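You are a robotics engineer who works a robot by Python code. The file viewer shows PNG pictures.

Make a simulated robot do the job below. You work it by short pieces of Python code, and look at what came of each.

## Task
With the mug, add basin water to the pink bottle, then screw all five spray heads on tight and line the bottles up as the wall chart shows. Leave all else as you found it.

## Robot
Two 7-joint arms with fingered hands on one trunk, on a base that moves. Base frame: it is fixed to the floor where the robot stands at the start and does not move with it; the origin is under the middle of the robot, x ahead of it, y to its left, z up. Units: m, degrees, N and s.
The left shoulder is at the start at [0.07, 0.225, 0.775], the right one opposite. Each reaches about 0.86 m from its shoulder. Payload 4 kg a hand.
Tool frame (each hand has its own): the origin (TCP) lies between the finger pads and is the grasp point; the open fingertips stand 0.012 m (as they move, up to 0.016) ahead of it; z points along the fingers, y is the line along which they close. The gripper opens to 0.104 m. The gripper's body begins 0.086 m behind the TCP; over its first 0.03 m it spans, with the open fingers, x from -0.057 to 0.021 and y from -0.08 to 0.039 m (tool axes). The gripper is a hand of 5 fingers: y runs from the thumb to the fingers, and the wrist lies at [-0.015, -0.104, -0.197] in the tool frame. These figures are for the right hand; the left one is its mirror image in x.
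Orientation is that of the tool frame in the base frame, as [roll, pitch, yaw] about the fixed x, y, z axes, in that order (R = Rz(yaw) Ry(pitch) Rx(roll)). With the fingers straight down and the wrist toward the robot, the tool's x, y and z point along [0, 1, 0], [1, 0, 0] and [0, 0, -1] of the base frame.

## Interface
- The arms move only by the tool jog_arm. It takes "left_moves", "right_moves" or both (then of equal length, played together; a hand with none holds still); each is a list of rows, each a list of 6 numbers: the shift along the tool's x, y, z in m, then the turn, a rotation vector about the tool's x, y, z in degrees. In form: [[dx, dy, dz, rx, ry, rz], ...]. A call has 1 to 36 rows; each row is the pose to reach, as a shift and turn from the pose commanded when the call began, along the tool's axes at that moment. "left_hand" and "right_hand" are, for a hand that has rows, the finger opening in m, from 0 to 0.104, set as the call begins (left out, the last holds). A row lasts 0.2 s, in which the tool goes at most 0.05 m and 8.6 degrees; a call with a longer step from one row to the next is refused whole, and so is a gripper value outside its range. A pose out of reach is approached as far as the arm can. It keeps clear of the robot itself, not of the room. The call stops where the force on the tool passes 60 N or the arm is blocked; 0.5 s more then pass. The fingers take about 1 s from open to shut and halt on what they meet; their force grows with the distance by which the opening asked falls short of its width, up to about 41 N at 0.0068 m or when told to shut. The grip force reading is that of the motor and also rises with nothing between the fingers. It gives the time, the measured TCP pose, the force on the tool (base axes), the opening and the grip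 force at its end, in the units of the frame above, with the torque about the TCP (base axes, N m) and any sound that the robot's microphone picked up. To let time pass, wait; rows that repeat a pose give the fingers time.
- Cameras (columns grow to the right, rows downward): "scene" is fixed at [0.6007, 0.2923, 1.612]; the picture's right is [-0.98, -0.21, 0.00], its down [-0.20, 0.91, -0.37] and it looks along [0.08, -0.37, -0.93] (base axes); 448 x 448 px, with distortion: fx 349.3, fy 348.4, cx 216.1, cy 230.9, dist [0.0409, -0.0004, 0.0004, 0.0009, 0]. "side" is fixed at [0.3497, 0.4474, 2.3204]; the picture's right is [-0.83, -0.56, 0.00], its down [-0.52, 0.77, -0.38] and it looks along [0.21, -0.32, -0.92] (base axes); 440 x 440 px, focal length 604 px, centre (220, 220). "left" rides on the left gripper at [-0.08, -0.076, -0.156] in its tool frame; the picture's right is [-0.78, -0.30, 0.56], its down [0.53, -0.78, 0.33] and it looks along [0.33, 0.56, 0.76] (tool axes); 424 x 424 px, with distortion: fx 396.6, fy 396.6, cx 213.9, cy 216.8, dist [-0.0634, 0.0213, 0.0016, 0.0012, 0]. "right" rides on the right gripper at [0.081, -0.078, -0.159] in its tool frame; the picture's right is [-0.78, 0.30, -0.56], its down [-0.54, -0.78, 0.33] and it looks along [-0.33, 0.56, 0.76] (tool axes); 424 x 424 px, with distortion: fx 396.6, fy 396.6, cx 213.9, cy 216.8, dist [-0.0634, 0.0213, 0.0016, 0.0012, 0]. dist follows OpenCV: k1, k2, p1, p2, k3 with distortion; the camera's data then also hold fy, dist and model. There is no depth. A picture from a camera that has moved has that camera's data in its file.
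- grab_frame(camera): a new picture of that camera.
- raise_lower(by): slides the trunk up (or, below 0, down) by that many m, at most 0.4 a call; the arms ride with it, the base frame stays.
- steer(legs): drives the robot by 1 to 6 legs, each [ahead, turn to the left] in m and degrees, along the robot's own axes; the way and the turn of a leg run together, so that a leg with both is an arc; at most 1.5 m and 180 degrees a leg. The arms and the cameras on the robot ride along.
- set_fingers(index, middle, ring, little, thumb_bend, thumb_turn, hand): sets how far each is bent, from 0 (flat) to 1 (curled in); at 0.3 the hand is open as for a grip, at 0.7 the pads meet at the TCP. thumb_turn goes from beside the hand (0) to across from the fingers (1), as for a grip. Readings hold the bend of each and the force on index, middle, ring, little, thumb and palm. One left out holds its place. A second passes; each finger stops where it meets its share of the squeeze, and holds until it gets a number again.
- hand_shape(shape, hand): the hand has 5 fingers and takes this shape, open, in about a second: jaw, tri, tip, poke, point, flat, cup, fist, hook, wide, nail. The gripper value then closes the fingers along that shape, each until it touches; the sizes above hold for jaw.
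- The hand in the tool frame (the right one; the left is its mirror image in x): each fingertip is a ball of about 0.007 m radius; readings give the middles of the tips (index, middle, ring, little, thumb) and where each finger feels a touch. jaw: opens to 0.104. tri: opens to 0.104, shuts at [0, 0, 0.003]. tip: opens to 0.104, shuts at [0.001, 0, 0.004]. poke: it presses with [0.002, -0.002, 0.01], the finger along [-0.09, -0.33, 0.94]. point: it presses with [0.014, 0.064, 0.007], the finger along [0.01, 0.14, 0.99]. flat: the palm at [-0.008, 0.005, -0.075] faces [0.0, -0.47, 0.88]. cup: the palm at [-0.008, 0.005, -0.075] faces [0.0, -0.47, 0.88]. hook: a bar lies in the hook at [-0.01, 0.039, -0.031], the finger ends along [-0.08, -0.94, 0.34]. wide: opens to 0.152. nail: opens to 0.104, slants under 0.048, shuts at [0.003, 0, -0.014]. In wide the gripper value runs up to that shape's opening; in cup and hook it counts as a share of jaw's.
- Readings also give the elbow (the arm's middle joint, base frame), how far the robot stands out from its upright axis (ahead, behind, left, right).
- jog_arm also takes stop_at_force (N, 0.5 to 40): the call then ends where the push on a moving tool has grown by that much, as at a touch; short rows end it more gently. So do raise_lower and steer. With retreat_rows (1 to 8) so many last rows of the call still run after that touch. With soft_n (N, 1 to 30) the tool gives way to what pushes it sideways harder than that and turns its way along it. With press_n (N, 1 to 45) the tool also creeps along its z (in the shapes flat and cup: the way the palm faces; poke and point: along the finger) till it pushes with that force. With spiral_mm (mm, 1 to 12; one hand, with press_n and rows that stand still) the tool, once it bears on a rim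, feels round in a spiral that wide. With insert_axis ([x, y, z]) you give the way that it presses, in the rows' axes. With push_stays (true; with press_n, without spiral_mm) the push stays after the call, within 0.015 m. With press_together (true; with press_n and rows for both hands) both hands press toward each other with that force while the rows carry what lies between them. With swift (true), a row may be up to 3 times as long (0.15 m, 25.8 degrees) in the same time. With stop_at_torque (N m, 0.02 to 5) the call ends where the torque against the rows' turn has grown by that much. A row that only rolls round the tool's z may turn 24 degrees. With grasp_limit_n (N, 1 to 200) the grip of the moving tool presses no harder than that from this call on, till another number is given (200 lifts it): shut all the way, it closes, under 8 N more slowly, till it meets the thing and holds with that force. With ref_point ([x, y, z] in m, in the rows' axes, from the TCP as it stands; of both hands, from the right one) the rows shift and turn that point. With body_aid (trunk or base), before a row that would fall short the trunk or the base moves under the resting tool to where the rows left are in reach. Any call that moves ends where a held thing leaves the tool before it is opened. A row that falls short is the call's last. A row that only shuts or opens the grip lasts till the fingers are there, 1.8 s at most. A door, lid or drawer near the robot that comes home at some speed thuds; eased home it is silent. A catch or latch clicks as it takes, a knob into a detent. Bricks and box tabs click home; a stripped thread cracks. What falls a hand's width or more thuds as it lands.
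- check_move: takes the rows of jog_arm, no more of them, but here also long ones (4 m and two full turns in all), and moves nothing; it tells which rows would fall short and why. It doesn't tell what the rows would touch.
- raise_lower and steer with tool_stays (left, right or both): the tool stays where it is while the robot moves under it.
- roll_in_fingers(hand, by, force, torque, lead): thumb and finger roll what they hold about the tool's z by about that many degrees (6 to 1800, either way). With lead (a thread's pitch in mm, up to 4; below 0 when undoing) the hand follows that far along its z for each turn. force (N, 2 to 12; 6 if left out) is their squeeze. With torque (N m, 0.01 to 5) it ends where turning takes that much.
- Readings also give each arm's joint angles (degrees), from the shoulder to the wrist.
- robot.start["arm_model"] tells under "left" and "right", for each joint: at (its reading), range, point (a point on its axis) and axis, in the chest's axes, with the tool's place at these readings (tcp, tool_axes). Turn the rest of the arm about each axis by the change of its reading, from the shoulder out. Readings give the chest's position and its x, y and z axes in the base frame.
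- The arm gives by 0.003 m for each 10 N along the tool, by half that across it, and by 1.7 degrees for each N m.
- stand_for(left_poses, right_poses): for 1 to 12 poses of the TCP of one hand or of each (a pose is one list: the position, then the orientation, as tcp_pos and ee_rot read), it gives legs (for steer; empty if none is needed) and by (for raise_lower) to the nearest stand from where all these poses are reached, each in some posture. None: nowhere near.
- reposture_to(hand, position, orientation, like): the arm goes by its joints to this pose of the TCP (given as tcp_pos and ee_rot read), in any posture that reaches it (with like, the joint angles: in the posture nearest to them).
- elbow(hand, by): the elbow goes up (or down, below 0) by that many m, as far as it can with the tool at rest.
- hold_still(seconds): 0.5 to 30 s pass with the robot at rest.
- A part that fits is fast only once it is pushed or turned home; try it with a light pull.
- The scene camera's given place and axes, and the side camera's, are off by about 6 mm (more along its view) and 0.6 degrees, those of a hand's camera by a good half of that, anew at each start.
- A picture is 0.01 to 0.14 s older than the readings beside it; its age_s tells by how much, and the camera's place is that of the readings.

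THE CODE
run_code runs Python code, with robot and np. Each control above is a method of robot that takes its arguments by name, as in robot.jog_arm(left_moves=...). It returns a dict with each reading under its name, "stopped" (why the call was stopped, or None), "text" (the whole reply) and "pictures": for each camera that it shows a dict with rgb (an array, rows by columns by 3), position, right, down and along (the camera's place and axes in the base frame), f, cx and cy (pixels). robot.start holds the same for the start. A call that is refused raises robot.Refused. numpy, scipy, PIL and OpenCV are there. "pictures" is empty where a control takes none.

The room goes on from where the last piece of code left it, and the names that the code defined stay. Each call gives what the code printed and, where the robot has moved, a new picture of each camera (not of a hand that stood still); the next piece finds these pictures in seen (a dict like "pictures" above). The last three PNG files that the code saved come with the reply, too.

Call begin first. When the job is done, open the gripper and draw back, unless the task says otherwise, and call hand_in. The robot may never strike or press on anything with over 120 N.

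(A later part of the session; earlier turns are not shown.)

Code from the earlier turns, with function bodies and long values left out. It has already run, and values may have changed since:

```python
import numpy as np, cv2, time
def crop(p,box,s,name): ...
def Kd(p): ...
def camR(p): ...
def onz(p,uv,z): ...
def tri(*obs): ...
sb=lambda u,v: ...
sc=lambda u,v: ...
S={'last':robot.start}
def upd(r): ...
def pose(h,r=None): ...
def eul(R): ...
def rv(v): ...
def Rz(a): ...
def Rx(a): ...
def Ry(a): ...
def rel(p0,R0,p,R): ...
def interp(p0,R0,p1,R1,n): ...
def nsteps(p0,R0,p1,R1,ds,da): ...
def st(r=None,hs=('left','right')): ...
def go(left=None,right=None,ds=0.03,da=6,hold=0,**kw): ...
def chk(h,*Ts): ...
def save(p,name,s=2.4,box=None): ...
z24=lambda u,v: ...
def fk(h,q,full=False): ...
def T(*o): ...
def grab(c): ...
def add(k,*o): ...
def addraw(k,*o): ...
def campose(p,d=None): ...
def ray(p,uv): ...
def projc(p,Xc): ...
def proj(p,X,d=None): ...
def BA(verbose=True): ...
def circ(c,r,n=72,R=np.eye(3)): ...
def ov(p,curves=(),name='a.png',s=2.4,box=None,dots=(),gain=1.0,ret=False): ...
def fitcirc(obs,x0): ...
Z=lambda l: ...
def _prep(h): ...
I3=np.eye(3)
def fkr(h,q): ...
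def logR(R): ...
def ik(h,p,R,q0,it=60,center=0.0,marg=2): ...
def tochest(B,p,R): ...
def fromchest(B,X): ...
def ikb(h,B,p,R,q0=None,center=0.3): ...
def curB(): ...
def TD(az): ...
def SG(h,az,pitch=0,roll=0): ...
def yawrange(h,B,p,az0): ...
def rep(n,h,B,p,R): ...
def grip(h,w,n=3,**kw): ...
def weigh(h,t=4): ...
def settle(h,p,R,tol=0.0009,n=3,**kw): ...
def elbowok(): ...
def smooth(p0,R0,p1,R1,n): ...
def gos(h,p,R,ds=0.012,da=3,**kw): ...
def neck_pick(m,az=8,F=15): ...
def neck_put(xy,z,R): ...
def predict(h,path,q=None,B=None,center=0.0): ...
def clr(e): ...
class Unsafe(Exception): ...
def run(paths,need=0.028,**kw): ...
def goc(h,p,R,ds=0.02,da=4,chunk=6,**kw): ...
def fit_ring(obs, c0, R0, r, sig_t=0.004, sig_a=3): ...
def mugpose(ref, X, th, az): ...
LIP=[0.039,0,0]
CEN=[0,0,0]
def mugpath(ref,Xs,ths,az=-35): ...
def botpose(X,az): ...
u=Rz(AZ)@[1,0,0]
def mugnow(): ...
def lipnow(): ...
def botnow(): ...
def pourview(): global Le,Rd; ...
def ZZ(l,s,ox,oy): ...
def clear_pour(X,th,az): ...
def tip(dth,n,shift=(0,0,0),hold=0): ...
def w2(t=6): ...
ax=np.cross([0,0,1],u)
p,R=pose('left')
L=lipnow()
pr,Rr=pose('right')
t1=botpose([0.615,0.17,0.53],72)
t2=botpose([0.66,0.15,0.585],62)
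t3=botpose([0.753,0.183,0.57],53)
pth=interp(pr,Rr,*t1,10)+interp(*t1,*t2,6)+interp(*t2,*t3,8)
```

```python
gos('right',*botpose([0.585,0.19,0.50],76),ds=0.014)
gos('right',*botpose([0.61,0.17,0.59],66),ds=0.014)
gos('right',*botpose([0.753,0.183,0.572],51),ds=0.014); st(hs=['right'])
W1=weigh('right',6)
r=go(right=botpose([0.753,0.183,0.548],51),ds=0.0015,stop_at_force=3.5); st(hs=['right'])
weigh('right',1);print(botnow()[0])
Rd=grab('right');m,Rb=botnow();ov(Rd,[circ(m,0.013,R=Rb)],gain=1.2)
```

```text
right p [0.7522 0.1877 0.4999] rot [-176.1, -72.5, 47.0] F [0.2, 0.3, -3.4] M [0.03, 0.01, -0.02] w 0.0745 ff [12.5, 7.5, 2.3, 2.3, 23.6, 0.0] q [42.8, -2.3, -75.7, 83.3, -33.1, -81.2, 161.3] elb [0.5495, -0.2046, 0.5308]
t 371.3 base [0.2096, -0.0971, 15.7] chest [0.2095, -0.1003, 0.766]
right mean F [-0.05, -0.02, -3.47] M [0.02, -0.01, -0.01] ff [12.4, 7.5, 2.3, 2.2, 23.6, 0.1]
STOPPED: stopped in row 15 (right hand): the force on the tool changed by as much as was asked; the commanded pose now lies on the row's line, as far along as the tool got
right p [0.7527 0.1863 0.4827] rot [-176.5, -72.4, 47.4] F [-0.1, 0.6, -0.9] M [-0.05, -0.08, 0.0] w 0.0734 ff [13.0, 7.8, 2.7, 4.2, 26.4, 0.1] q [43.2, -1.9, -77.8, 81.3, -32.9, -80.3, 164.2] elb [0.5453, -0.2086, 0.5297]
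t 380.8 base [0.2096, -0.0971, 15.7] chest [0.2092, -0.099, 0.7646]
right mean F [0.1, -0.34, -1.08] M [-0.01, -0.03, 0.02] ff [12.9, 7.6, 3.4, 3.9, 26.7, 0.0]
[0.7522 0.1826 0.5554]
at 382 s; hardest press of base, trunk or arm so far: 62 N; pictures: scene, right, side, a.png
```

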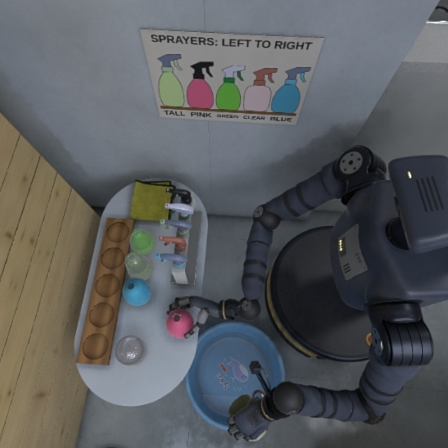

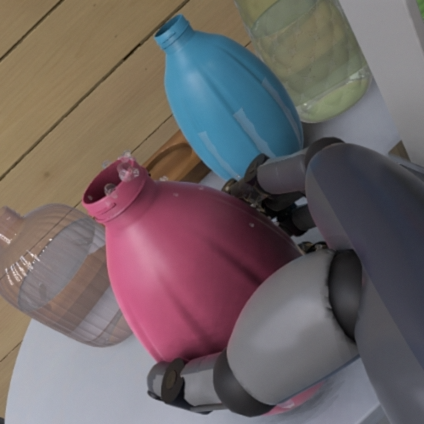

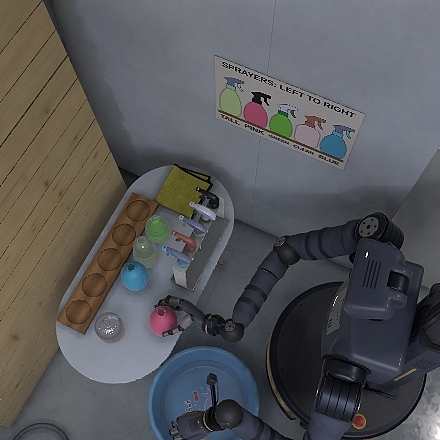

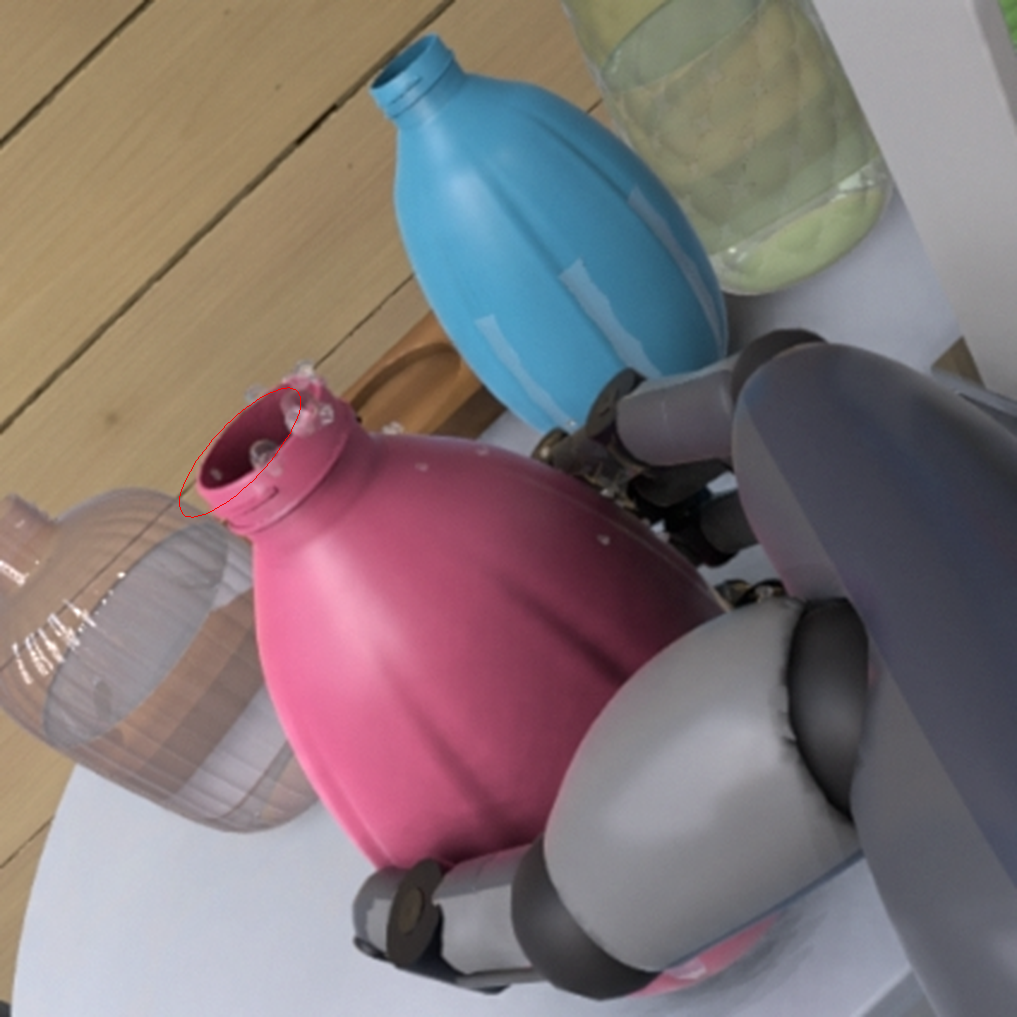

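```python
r=grip('right',0.104,grasp_limit_n=200)
pr,Rr=pose('right');zh=Rz(50)@[1,0,0]
r=go(right=(pr-0.06*zh+[0,0,0.003],Rr),ds=0.006,stop_at_force=3)
Rd=grab('right');ov(Rd,[circ([0.753,0.183,0.555],0.013)],gain=1.2)
RREST=([0.635,0.075,0.53],SG('right',58,12))
goc('right',*RREST,ds=0.012,chunk=4); r=upd(robot.elbow(hand='right',by=-0.08)); st(hs=['right'])
goc('left',*mugpose(LIP,[0.55,0.31,0.25],72,-35),ds=0.015); 
goc('left',*mugpose(LIP,[0.55,0.31,0.20],104,-35),ds=0.012,da=2); st(hs=['left'])
r=upd(robot.hold_still(seconds=4)); Le=grab('left');ov(Le,gain=1.6,name='b.png')
```

```text
right w 0.1029 f 0.1 [0.0, 0.0, 0.1, 0.0, 0.1, 0.0] F [-0.6, 0.0, -0.5] M [-0.03, -0.04, -0.01] tips [[0.0062, 0.0539, 0.0038], [-0.0108, 0.0594, 0.0041], [-0.0284, 0.0605, 0.0], [-0.0418, 0.056, -0.0176], [-0.0005, -0.0602, 0.0021]]
right p [0.6355 0.0757 0.5313] rot [179.5, -77.9, 58.7] F [0.8, 0.0, 0.9] M [-0.01, 0.0, 0.0] w 0.1029 ff [0.0, 0.1, 0.0, 0.0, 0.0, 0.0] q [6.6, 9.1, -60.0, 120.8, -55.5, -67.9, 139.8] elb [0.3926, -0.3201, 0.4417]
t 391.4 base [0.2096, -0.0971, 15.7] chest [0.2084, -0.0999, 0.7665]
left p [0.5433 0.3188 0.2453] rot [180.0, -32.4, 144.7] F [-0.1, -0.7, -1.1] M [-0.02, -0.06, 0.0] w 0.0621 ff [16.0, 9.4, 2.8, 0.0, 27.8, 0.0] q [5.3, 10.8, -21.0, 88.3, -35.5, -93.2, 47.3] elb [0.2483, 0.2029, 0.4414]
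t 398.3 base [0.2096, -0.0971, 15.7] chest [0.2079, -0.0997, 0.7642]
at 402 s; hardest press of base, trunk or arm so far: 62 N; pictures: scene, right, left, side, a.png, b.png
```

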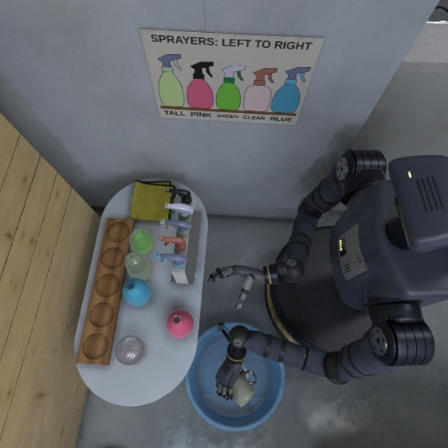

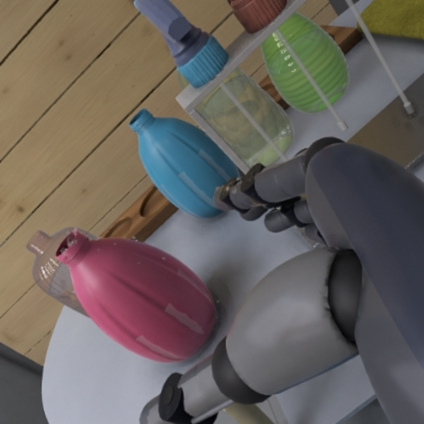

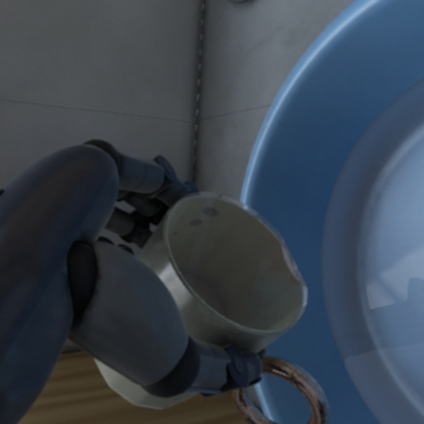

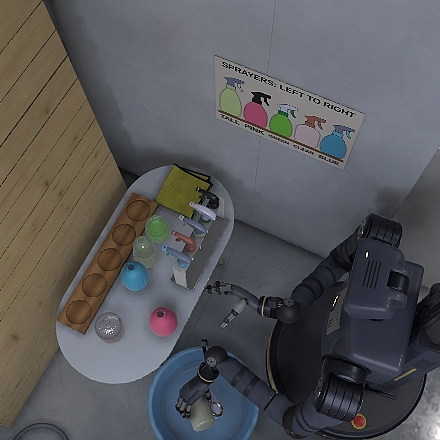

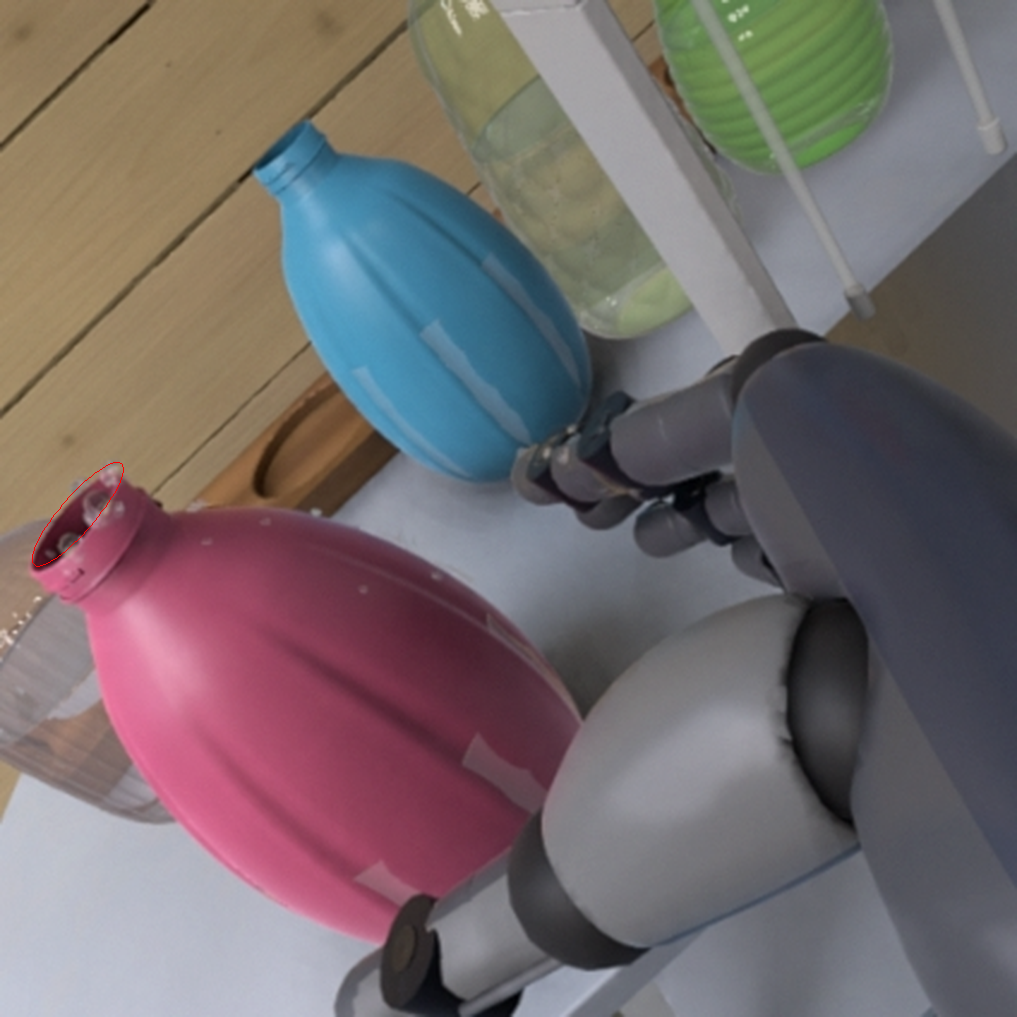

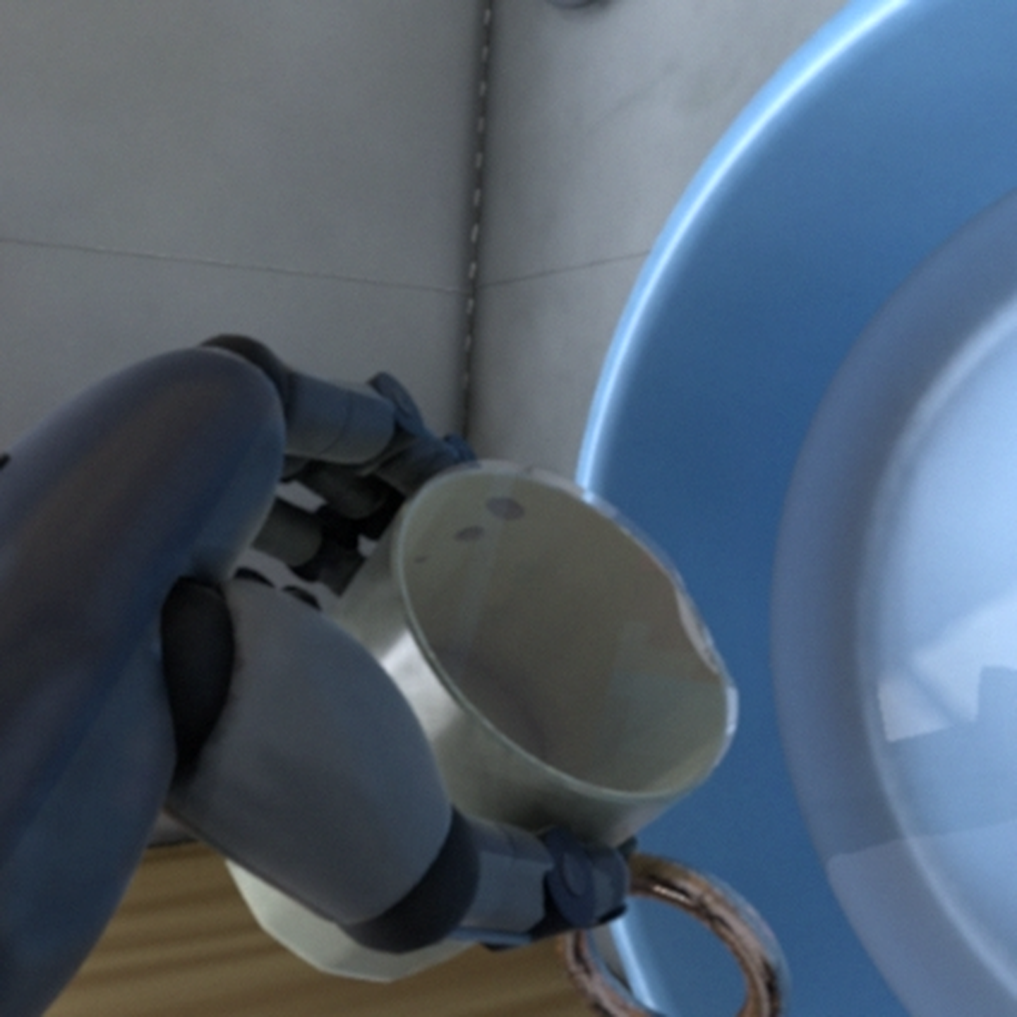

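```python
c,Rm=mugnow()
c2,Rm2=fit_ring([(Le,Z([(391,550),(415,490),(480,460),(570,485),(660,555),(715,650),(738,715),(710,778),(630,803),(540,770),(460,700),(410,620)]))],c,Rm,0.0393,sig_t=0.006,sig_a=10)
p,R=pose('left');MUG_T=(R.T@(c2-p),R.T@Rm2);print('tilt',np.degrees(np.arccos(Rm2[2,2])),MUG_T)
r=upd(robot.hold_still(seconds=2))
goc('left',*mugpose(LIP,[0.56,0.31,0.27],50,-35),ds=0.012,da=3)
goc('left',*mugpose(CEN,[0.57,0.33,0.40],20,-35),ds=0.015,da=3,chunk=4);st(hs=['left'])
r=upd(robot.raise_lower(by=0.05))
goc('left',*mugpose(CEN,[0.62,0.35,0.56],0,-35),ds=0.015,da=3,chunk=4);st(hs=['left'])
weigh('left',5)
Le=grab('left');c,Rm=mugnow();ov(Le,[circ(c,.0393,R=Rm),circ(c-Rm@[0,0,.095],.036,R=Rm)],gain=1.6,name='b.png')
```

```text
fit [ 0.0038 -0.0048  0.003  -1.3464 -0.9136] 2.74
tilt 102.53444265948222 (array([-0.0251, -0.0022, -0.0113]), array([[-0.2706,  0.2087, -0.9398],
       [ 0.5698,  0.8216,  0.0183],
       [ 0.776 , -0.5305, -0.3412]]))
left p [0.5657 0.3339 0.3729] rot [178.6, 50.1, 143.9] F [-0.2, 0.0, 0.0] M [-0.01, -0.03, 0.0] w 0.0626 ff [15.3, 9.5, 3.2, 0.0, 27.7, 0.0] q [-25.1, 28.2, 10.8, 114.7, 34.5, -31.9, 57.3] elb [0.0757, 0.2612, 0.4967]
t 411.4 base [0.2096, -0.0971, 15.7] chest [0.2078, -0.0996, 0.7643]
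left p [0.6226 0.3515 0.532 ] rot [176.3, 69.7, 141.9] F [-0.6, -0.6, 0.1] M [-0.02, -0.03, 0.01] w 0.0624 ff [15.0, 9.4, 3.5, 0.1, 27.7, 0.0] q [-17.7, 35.0, 11.8, 114.2, 51.8, -24.6, 61.4] elb [0.105, 0.3072, 0.5528]
t 414.9 base [0.2096, -0.0971, 15.7] chest [0.2089, -0.1, 0.8152]
left mean F [-0.06, 0.04, -0.87] M [0.0, 0.0, 0.01] ff [15.9, 9.1, 3.3, 0.0, 28.0, 0.0]
at 420 s; hardest press of base, trunk or arm so far: 62 N; pictures: scene, right, left, side, b.png
```

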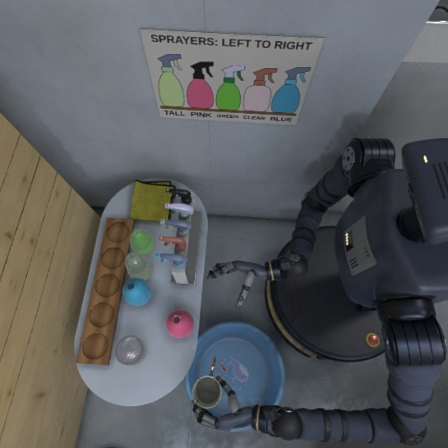

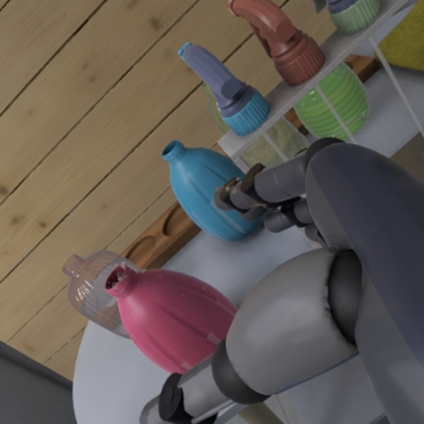

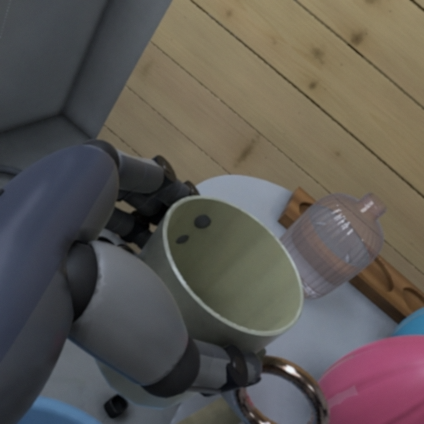

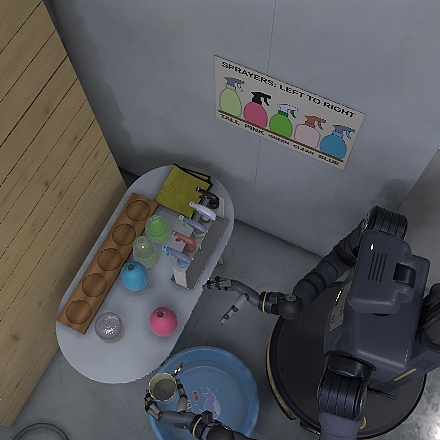

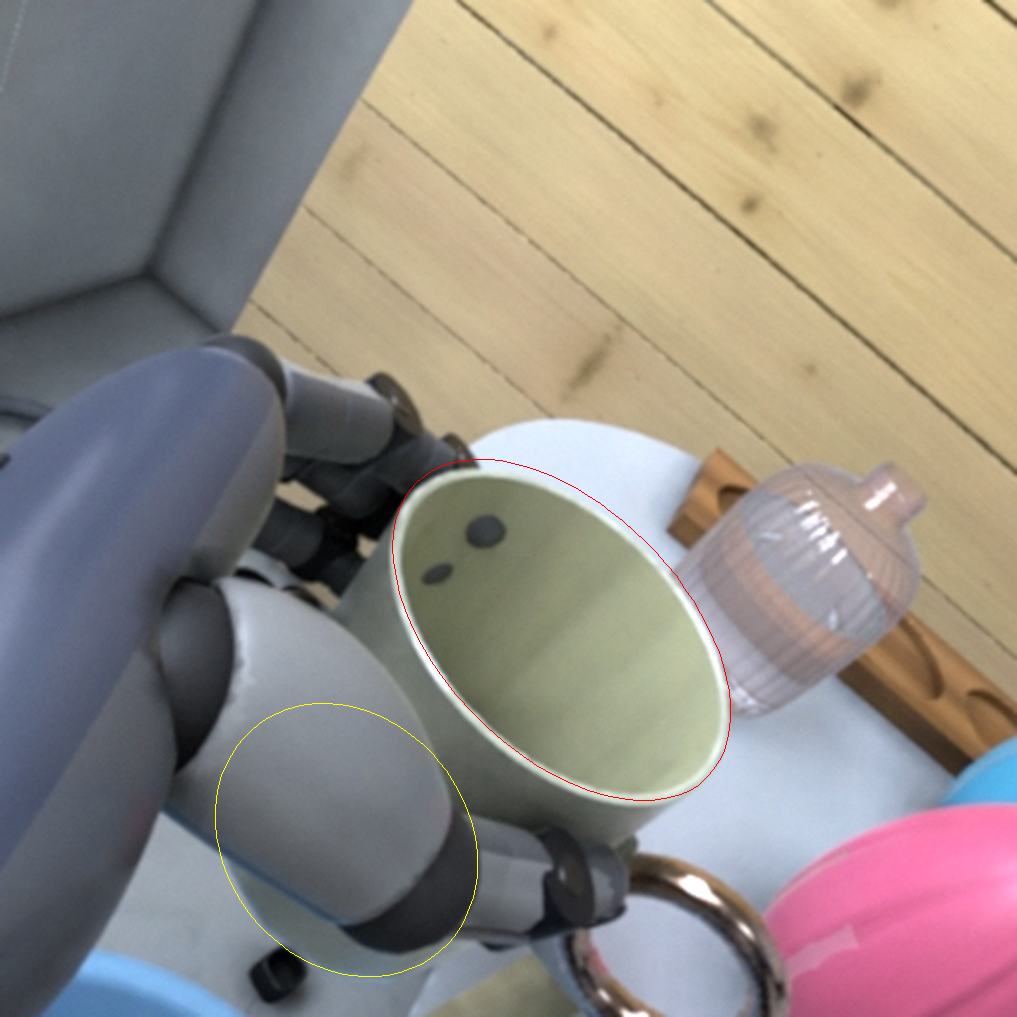

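```python
goc('left',*mugpose(CEN,[0.79,0.358,0.53],0,-35),ds=0.015,chunk=4)
r=go(left=mugpose(CEN,[0.795,0.358,0.503],0,-35),ds=0.002,stop_at_force=2.5); st(hs=['left'])
PPARK=pose('left');print(mugnow()[0])
r=grip('left',0.104,grasp_limit_n=200)
zh=Rz(-35)@[1,0,0]
r=go(left=(PPARK[0]-0.07*zh+[0,0,0.012],PPARK[1]),ds=0.012)
Lb=grab('left'); ov(Lb,[circ([0.795,0.358,0.509],0.039)],gain=1.5)
goc('left',[0.73,0.37,0.64],PPARK[1],chunk=4)
goc('left',[0.76,0.22,0.72],TD(-20),chunk=4); st()
```

```text
STOPPED: stopped in row 13 (left hand): the force on the tool changed by as much as was asked; the commanded pose now lies on the row's line, as far along as the tool got
left p [0.7969 0.3571 0.4835] rot [176.6, 70.1, 142.0] F [1.2, 0.6, 0.7] M [0.06, 0.01, 0.02] w 0.0647 ff [15.9, 9.4, 3.4, 0.1, 27.8, 0.1] q [17.0, 27.0, -9.5, 78.6, 52.5, -19.3, 51.9] elb [0.2794, 0.3052, 0.5373]
t 426.0 base [0.2096, -0.0971, 15.7] chest [0.2088, -0.1001, 0.8152]
[0.7937 0.356  0.5109]
left w 0.098 f 0.1 [0.0, 0.0, 0.0, 0.0, 0.0, 0.1] F [0.3, -0.1, 0.8] M [-0.01, 0.0, -0.03] tips [[-0.0055, 0.0597, 0.0029], [0.0112, 0.0595, 0.0042], [0.0269, 0.0596, 0.0001], [0.0435, 0.0568, -0.0186], [-0.0002, -0.0601, 0.002]]
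left p [0.7591 0.2199 0.7185] rot [179.9, -0.4, 70.2] F [-0.2, 0.9, 0.5] M [-0.03, 0.02, 0.0] w 0.098 ff [0.0, 0.1, 0.0, 0.0, 0.0, 0.0] q [71.2, 33.7, -42.0, 90.6, 65.5, -89.1, 6.9] elb [0.4327, 0.3727, 0.7406]
right p [0.6355 0.0754 0.5803] rot [180.0, -77.9, 58.2] F [-0.9, -0.1, -0.9] M [0.01, 0.04, -0.01] w 0.1029 ff [0.0, 0.1, 0.0, 0.1, 0.1, 0.0] q [6.3, 8.9, -59.8, 120.6, -55.6, -67.7, 139.7] elb [0.3897, -0.3193, 0.4891]
t 442.9 base [0.2096, -0.0971, 15.7] chest [0.2072, -0.0982, 0.8151]
at 443 s; hardest press of base, trunk or arm so far: 62 N; pictures: scene, left, side, a.png
```

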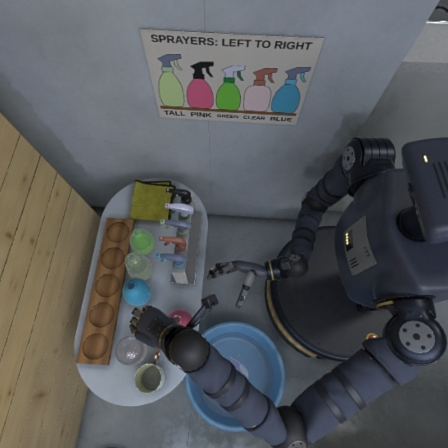

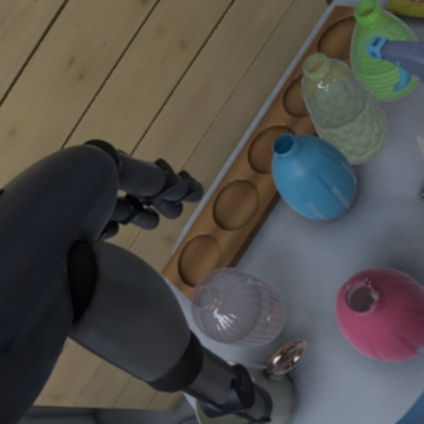

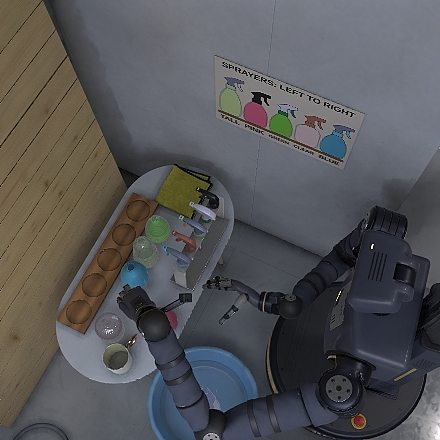

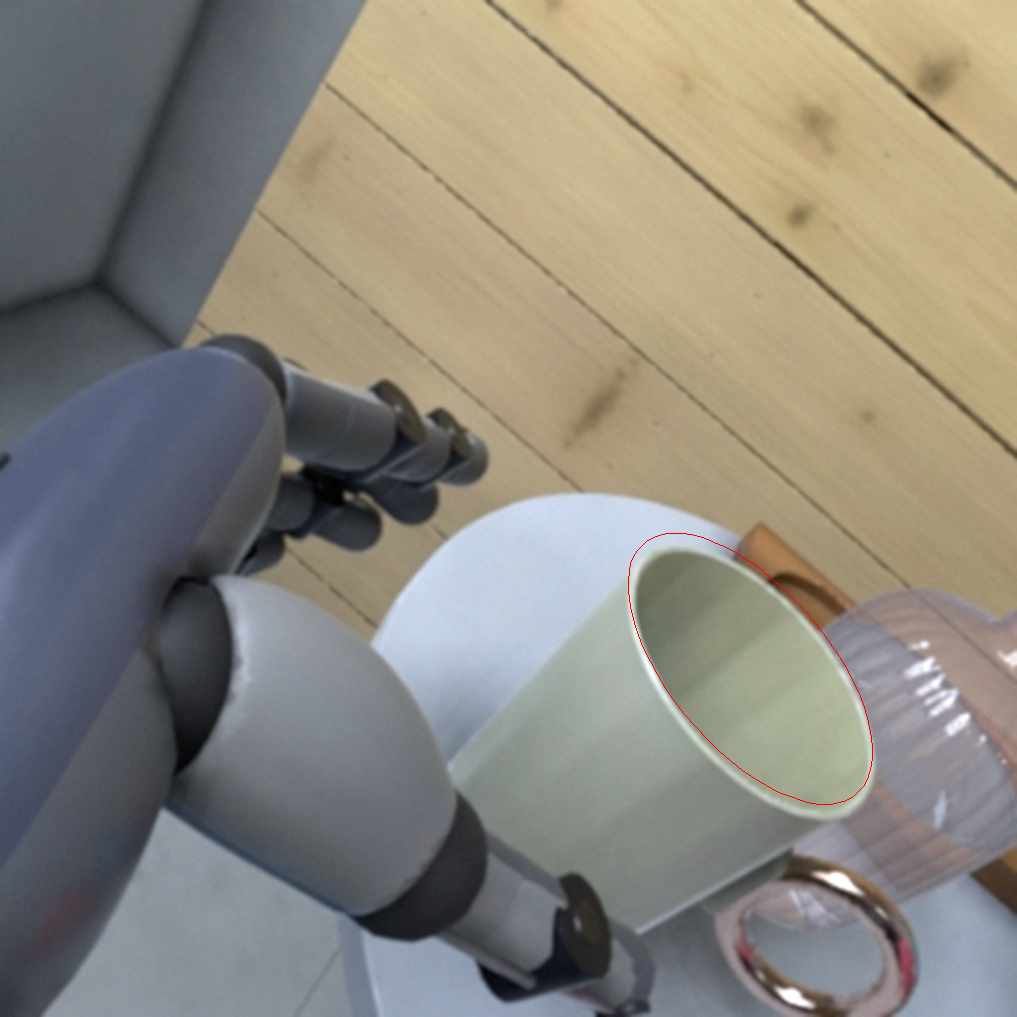

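```python
def chestpose(pc,az,pitch):
    B=curB();return fromchest(B,np.array(pc,float)),SG('right',B[2]+az,pitch)
tp=chestpose([0.40,0.05,-0.30],55,12)
pr,Rr=pose('right')
for x in predict('right',interp(pr,Rr,*tp,10))[::3]: print(x[0],x[1],round(clr(x[1]),3),np.degrees(x[2]).round())
goc('right',*tp,ds=0.012,chunk=3); r=upd(robot.elbow(hand='right',by=-0.08)); st(hs=['right']); print(r['stands out'])
B=curB();e=tochest(B,r['right_elbow'],I3)[0]
for hd in (15,5,-5,-15,-25): print(hd,fromchest([B[0],B[1],hd,B[3]],e),clr(fromchest([B[0],B[1],hd,B[3]],e)),fromchest([B[0],B[1],hd,B[3]],np.array([0.46,0.01,-0.3])))
for hd in (0,-8):
    for z in (0.62,0.77): rep(f'{hd} {z}','left',[B[0],B[1],hd,B[3]],[0.815,-0.195,z],TD(-82))
```

```text
True [ 0.3878 -0.3277  0.4903] 0.078 [  6.  11. -60. 121. -55. -66. 141.]
True [ 0.3828 -0.3535  0.4931] 0.054 [  4.  15. -61. 122. -56. -62. 144.]
True [ 0.3789 -0.3772  0.4976] 0.031 [  2.  19. -63. 122. -57. -58. 148.]
True [ 0.3757 -0.3982  0.5034] 0.011 [  0.  22. -64. 121. -59. -54. 152.]
right elbow [ 0.3766 -0.3982  0.503 ] clr 0.011
 -> [0.333, -0.3691, 0.4925]
right p [0.5787 0.0584 0.5153] rot [-178.5, -78.3, 69.1] F [0.5, 0.3, 1.1] M [0.0, -0.01, 0.0] w 0.1029 ff [0.0, 0.1, 0.0, 0.1, 0.0, 0.0] q [-7.8, 17.5, -55.9, 120.6, -60.7, -45.6, 146.1] elb [0.3266, -0.3864, 0.4939]
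t 446.9 base [0.2096, -0.0971, 15.7] chest [0.2073, -0.0983, 0.8148]
[0.697, 0.27, 0.478, 0.379]
15 [ 0.3231 -0.3878  0.4939] 0.03002773297606997 [0.649  0.0304 0.5148]
5 [ 0.271  -0.4035  0.4939] 0.023771445030573192 [ 0.6647 -0.0482  0.5148]
-5 [ 0.2171 -0.41    0.4939] 0.033729726644984935 [ 0.6664 -0.1284  0.5148]
-15 [ 0.1628 -0.4069  0.4939] 0.05741137959684774 [ 0.6542 -0.2077  0.5148]
-25 [ 0.1099 -0.3945  0.4939] 0.08928852350931812 [ 0.6284 -0.2836  0.5148]
   0 0.62 True [ 72.  -0. -52.  58.  74. -79. -35.] elb [0.6  0.11 0.73]
   0 0.77 True [ 91.  -3. -52.  49.  85. -87. -32.] elb [0.61 0.1  0.83]
   -8 0.62 True [ 67.  11. -47.  70.  71. -82. -29.] elb [0.62 0.12 0.7 ]
   -8 0.77 True [ 87.  10. -51.  63.  84. -89. -25.] elb [0.64 0.11 0.81]
at 447 s; hardest press of base, trunk or arm so far: 62 N; pictures: scene, right, side
```

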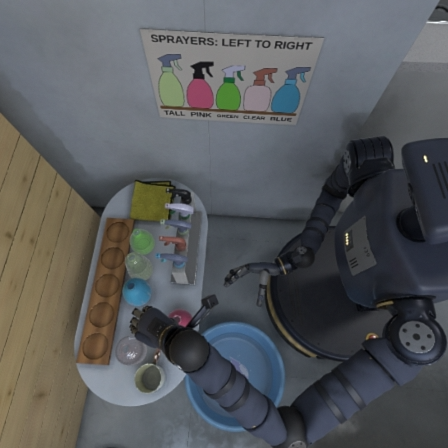

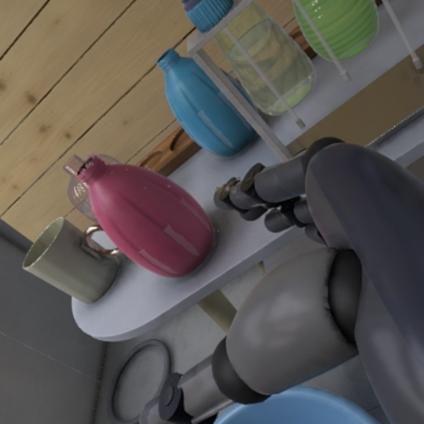

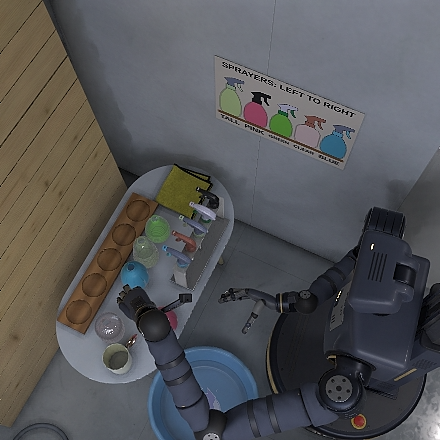

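```python
QTUCK=np.array([-26,-4,-36,118.6,-50,-20,114.])
def tuck(show=False):
    B=curB();pc,Rc=fkr('right',np.radians(QTUCK))[:2];p=fromchest(B,pc);R=Rz(B[2])@Rc
    q0=np.array(S['last']['right_joint angles']);cl=[]
    for t in np.linspace(0,1,6):
        a,b,ps,_=fkr('right',np.radians(q0+(QTUCK-q0)*t));cl.append(clr(fromchest(B,ps[3])))
        if show: print(fromchest(B,a),fromchest(B,ps[3]),round(cl[-1],3))
    assert min(cl)>=min(0.028,cl[0]-0.003)
    r=upd(robot.reposture_to(hand='right',position=list(map(float,p)),orientation=list(map(float,eul(R))),like=list(map(float,QTUCK)))); st(hs=['right'])
tuck(True)
def turnto(hd):
    d=hd-S['last']['robot x, y, heading'][2];B=curB()
    for h in ('left','right'):
        e=tochest(B,S['last'][h+'_elbow'],I3)[0];c=[clr(fromchest([B[0],B[1],B[2]+d*t,B[3]],e)) for t in np.linspace(0,1,8)]
        if min(c)<0.028: raise Unsafe(f'turn {h} {c}')
    r=upd(robot.steer(legs=[[0,float(d)]]));print('base',r['robot x, y, heading'])
    if r['stopped']: raise RuntimeError('stopped')
goc('left',[0.76,0.20,0.76],TD(-35),chunk=4)
turnto(-6); st()
```

```text
[0.5756 0.0616 0.5139] [ 0.327  -0.3851  0.4966] 0.032
[0.5718 0.0728 0.5161] [ 0.3013 -0.368   0.494 ] 0.053
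[0.5703 0.0803 0.5182] [ 0.2756 -0.3507  0.4944] 0.075
[0.5709 0.084  0.5196] [ 0.2501 -0.3332  0.4977] 0.097
[0.5732 0.0837 0.5198] [ 0.2252 -0.3155  0.5038] 0.119
[0.5767 0.0793 0.5181] [ 0.2015 -0.2977  0.5126] 0.142
right p [0.5763 0.0798 0.5196] rot [174.4, -78.4, 77.8] F [0.3, -0.5, -0.8] M [-0.01, -0.01, 0.0] w 0.1029 ff [0.0, 0.0, 0.1, 0.1, 0.0, 0.0] q [-21.8, 1.0, -40.6, 118.5, -55.6, -25.5, 123.8] elb [0.2289, -0.3223, 0.5013]
t 448.0 base [0.2096, -0.0971, 15.7] chest [0.2072, -0.0982, 0.8149]
base [0.2081, -0.0981, -6.7]
left p [ 0.8318 -0.0257  0.7607] rot [180.0, 0.2, 33.0] F [-0.7, -0.1, -0.3] M [0.0, 0.02, -0.01] w 0.098 ff [0.0, 0.0, 0.1, 0.0, 0.0, 0.1] q [77.0, 29.4, -40.4, 82.6, 74.9, -93.2, -7.7] elb [0.6098, 0.2339, 0.7627]
right p [ 0.616  -0.0707  0.5175] rot [174.5, -78.4, 55.4] F [0.3, 0.6, 0.1] M [-0.01, 0.01, -0.01] w 0.1029 ff [0.1, 0.0, 0.1, 0.0, 0.0, 0.1] q [-22.4, 0.4, -40.3, 118.3, -56.8, -25.3, 124.4] elb [0.1425, -0.3087, 0.5045]
t 450.9 base [0.2081, -0.0981, -6.7] chest [0.2073, -0.0983, 0.8149]
at 451 s; hardest press of base, trunk or arm so far: 62 N; pictures: scene, right, left, side
```

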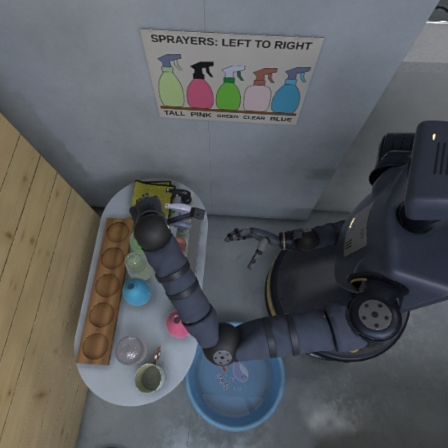

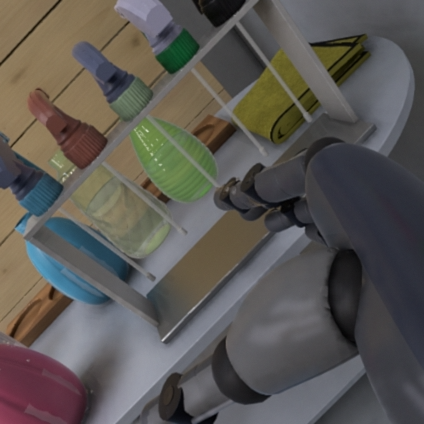

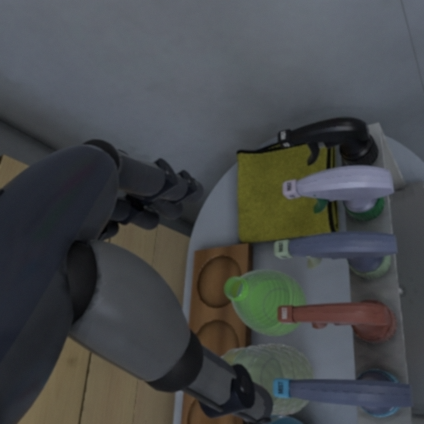

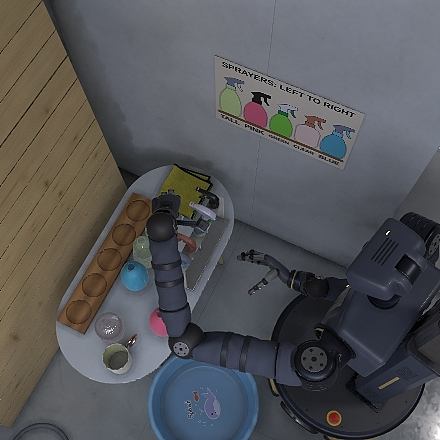

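```python
H0=grab('left');HR0=grab('right')
r=upd(robot.hand_shape(shape='tri',hand='left'));r=grip('left',0.045)
goc('left',[0.83,-0.12,0.70],TD(-70),chunk=4);H1=grab('left');st(hs=['left'])
goc('left',[0.86,-0.20,0.70],TD(-82),chunk=4);H2=grab('left');st(hs=['left'])
ov(H1,gain=1.7,name='a.png',s=4,box=(174,150,424,400));ov(H2,gain=1.7,name='b.png',s=4,box=(174,174,424,424));ov(HR0,gain=1.3,name='c.png',s=3,box=(0,0,380,330))
```

```text
left w 0.0448 f 0.0 [0.0, 0.0, 0.0, 0.0, 0.0, 0.0] F [-0.7, -0.2, 0.2] M [0.01, 0.0, 0.0] tips [[-0.0094, 0.0287, 0.0042], [0.0091, 0.0304, 0.0038], [0.0246, -0.0061, -0.0554], [0.0359, -0.0084, -0.0621], [0.0002, -0.0303, 0.0029]]
left p [ 0.8293 -0.1194  0.6986] rot [-179.9, 0.1, 20.1] F [-0.8, 0.0, 0.2] M [-0.03, 0.0, 0.03] w 0.0453 ff [0.1, 0.0, 0.1, 0.0, 0.0, 0.0] q [73.7, 18.6, -45.0, 76.0, 73.6, -87.3, -17.6] elb [0.6197, 0.1733, 0.7442]
t 455.7 base [0.2081, -0.0981, -6.6] chest [0.2073, -0.0982, 0.8149]
left p [ 0.8598 -0.1998  0.6999] rot [-180.0, -0.3, 8.1] F [-1.0, 0.4, 0.2] M [-0.02, 0.01, -0.03] w 0.0453 ff [0.1, 0.0, 0.0, 0.0, 0.0, 0.1] q [81.7, 2.6, -46.6, 48.4, 75.9, -85.1, -37.5] elb [0.6312, 0.0763, 0.7812]
t 457.4 base [0.2081, -0.0981, -6.6] chest [0.2074, -0.0981, 0.8149]
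at 457 s; hardest press of base, trunk or arm so far: 62 N; pictures: scene, left, side, a.png, b.png, c.png
```

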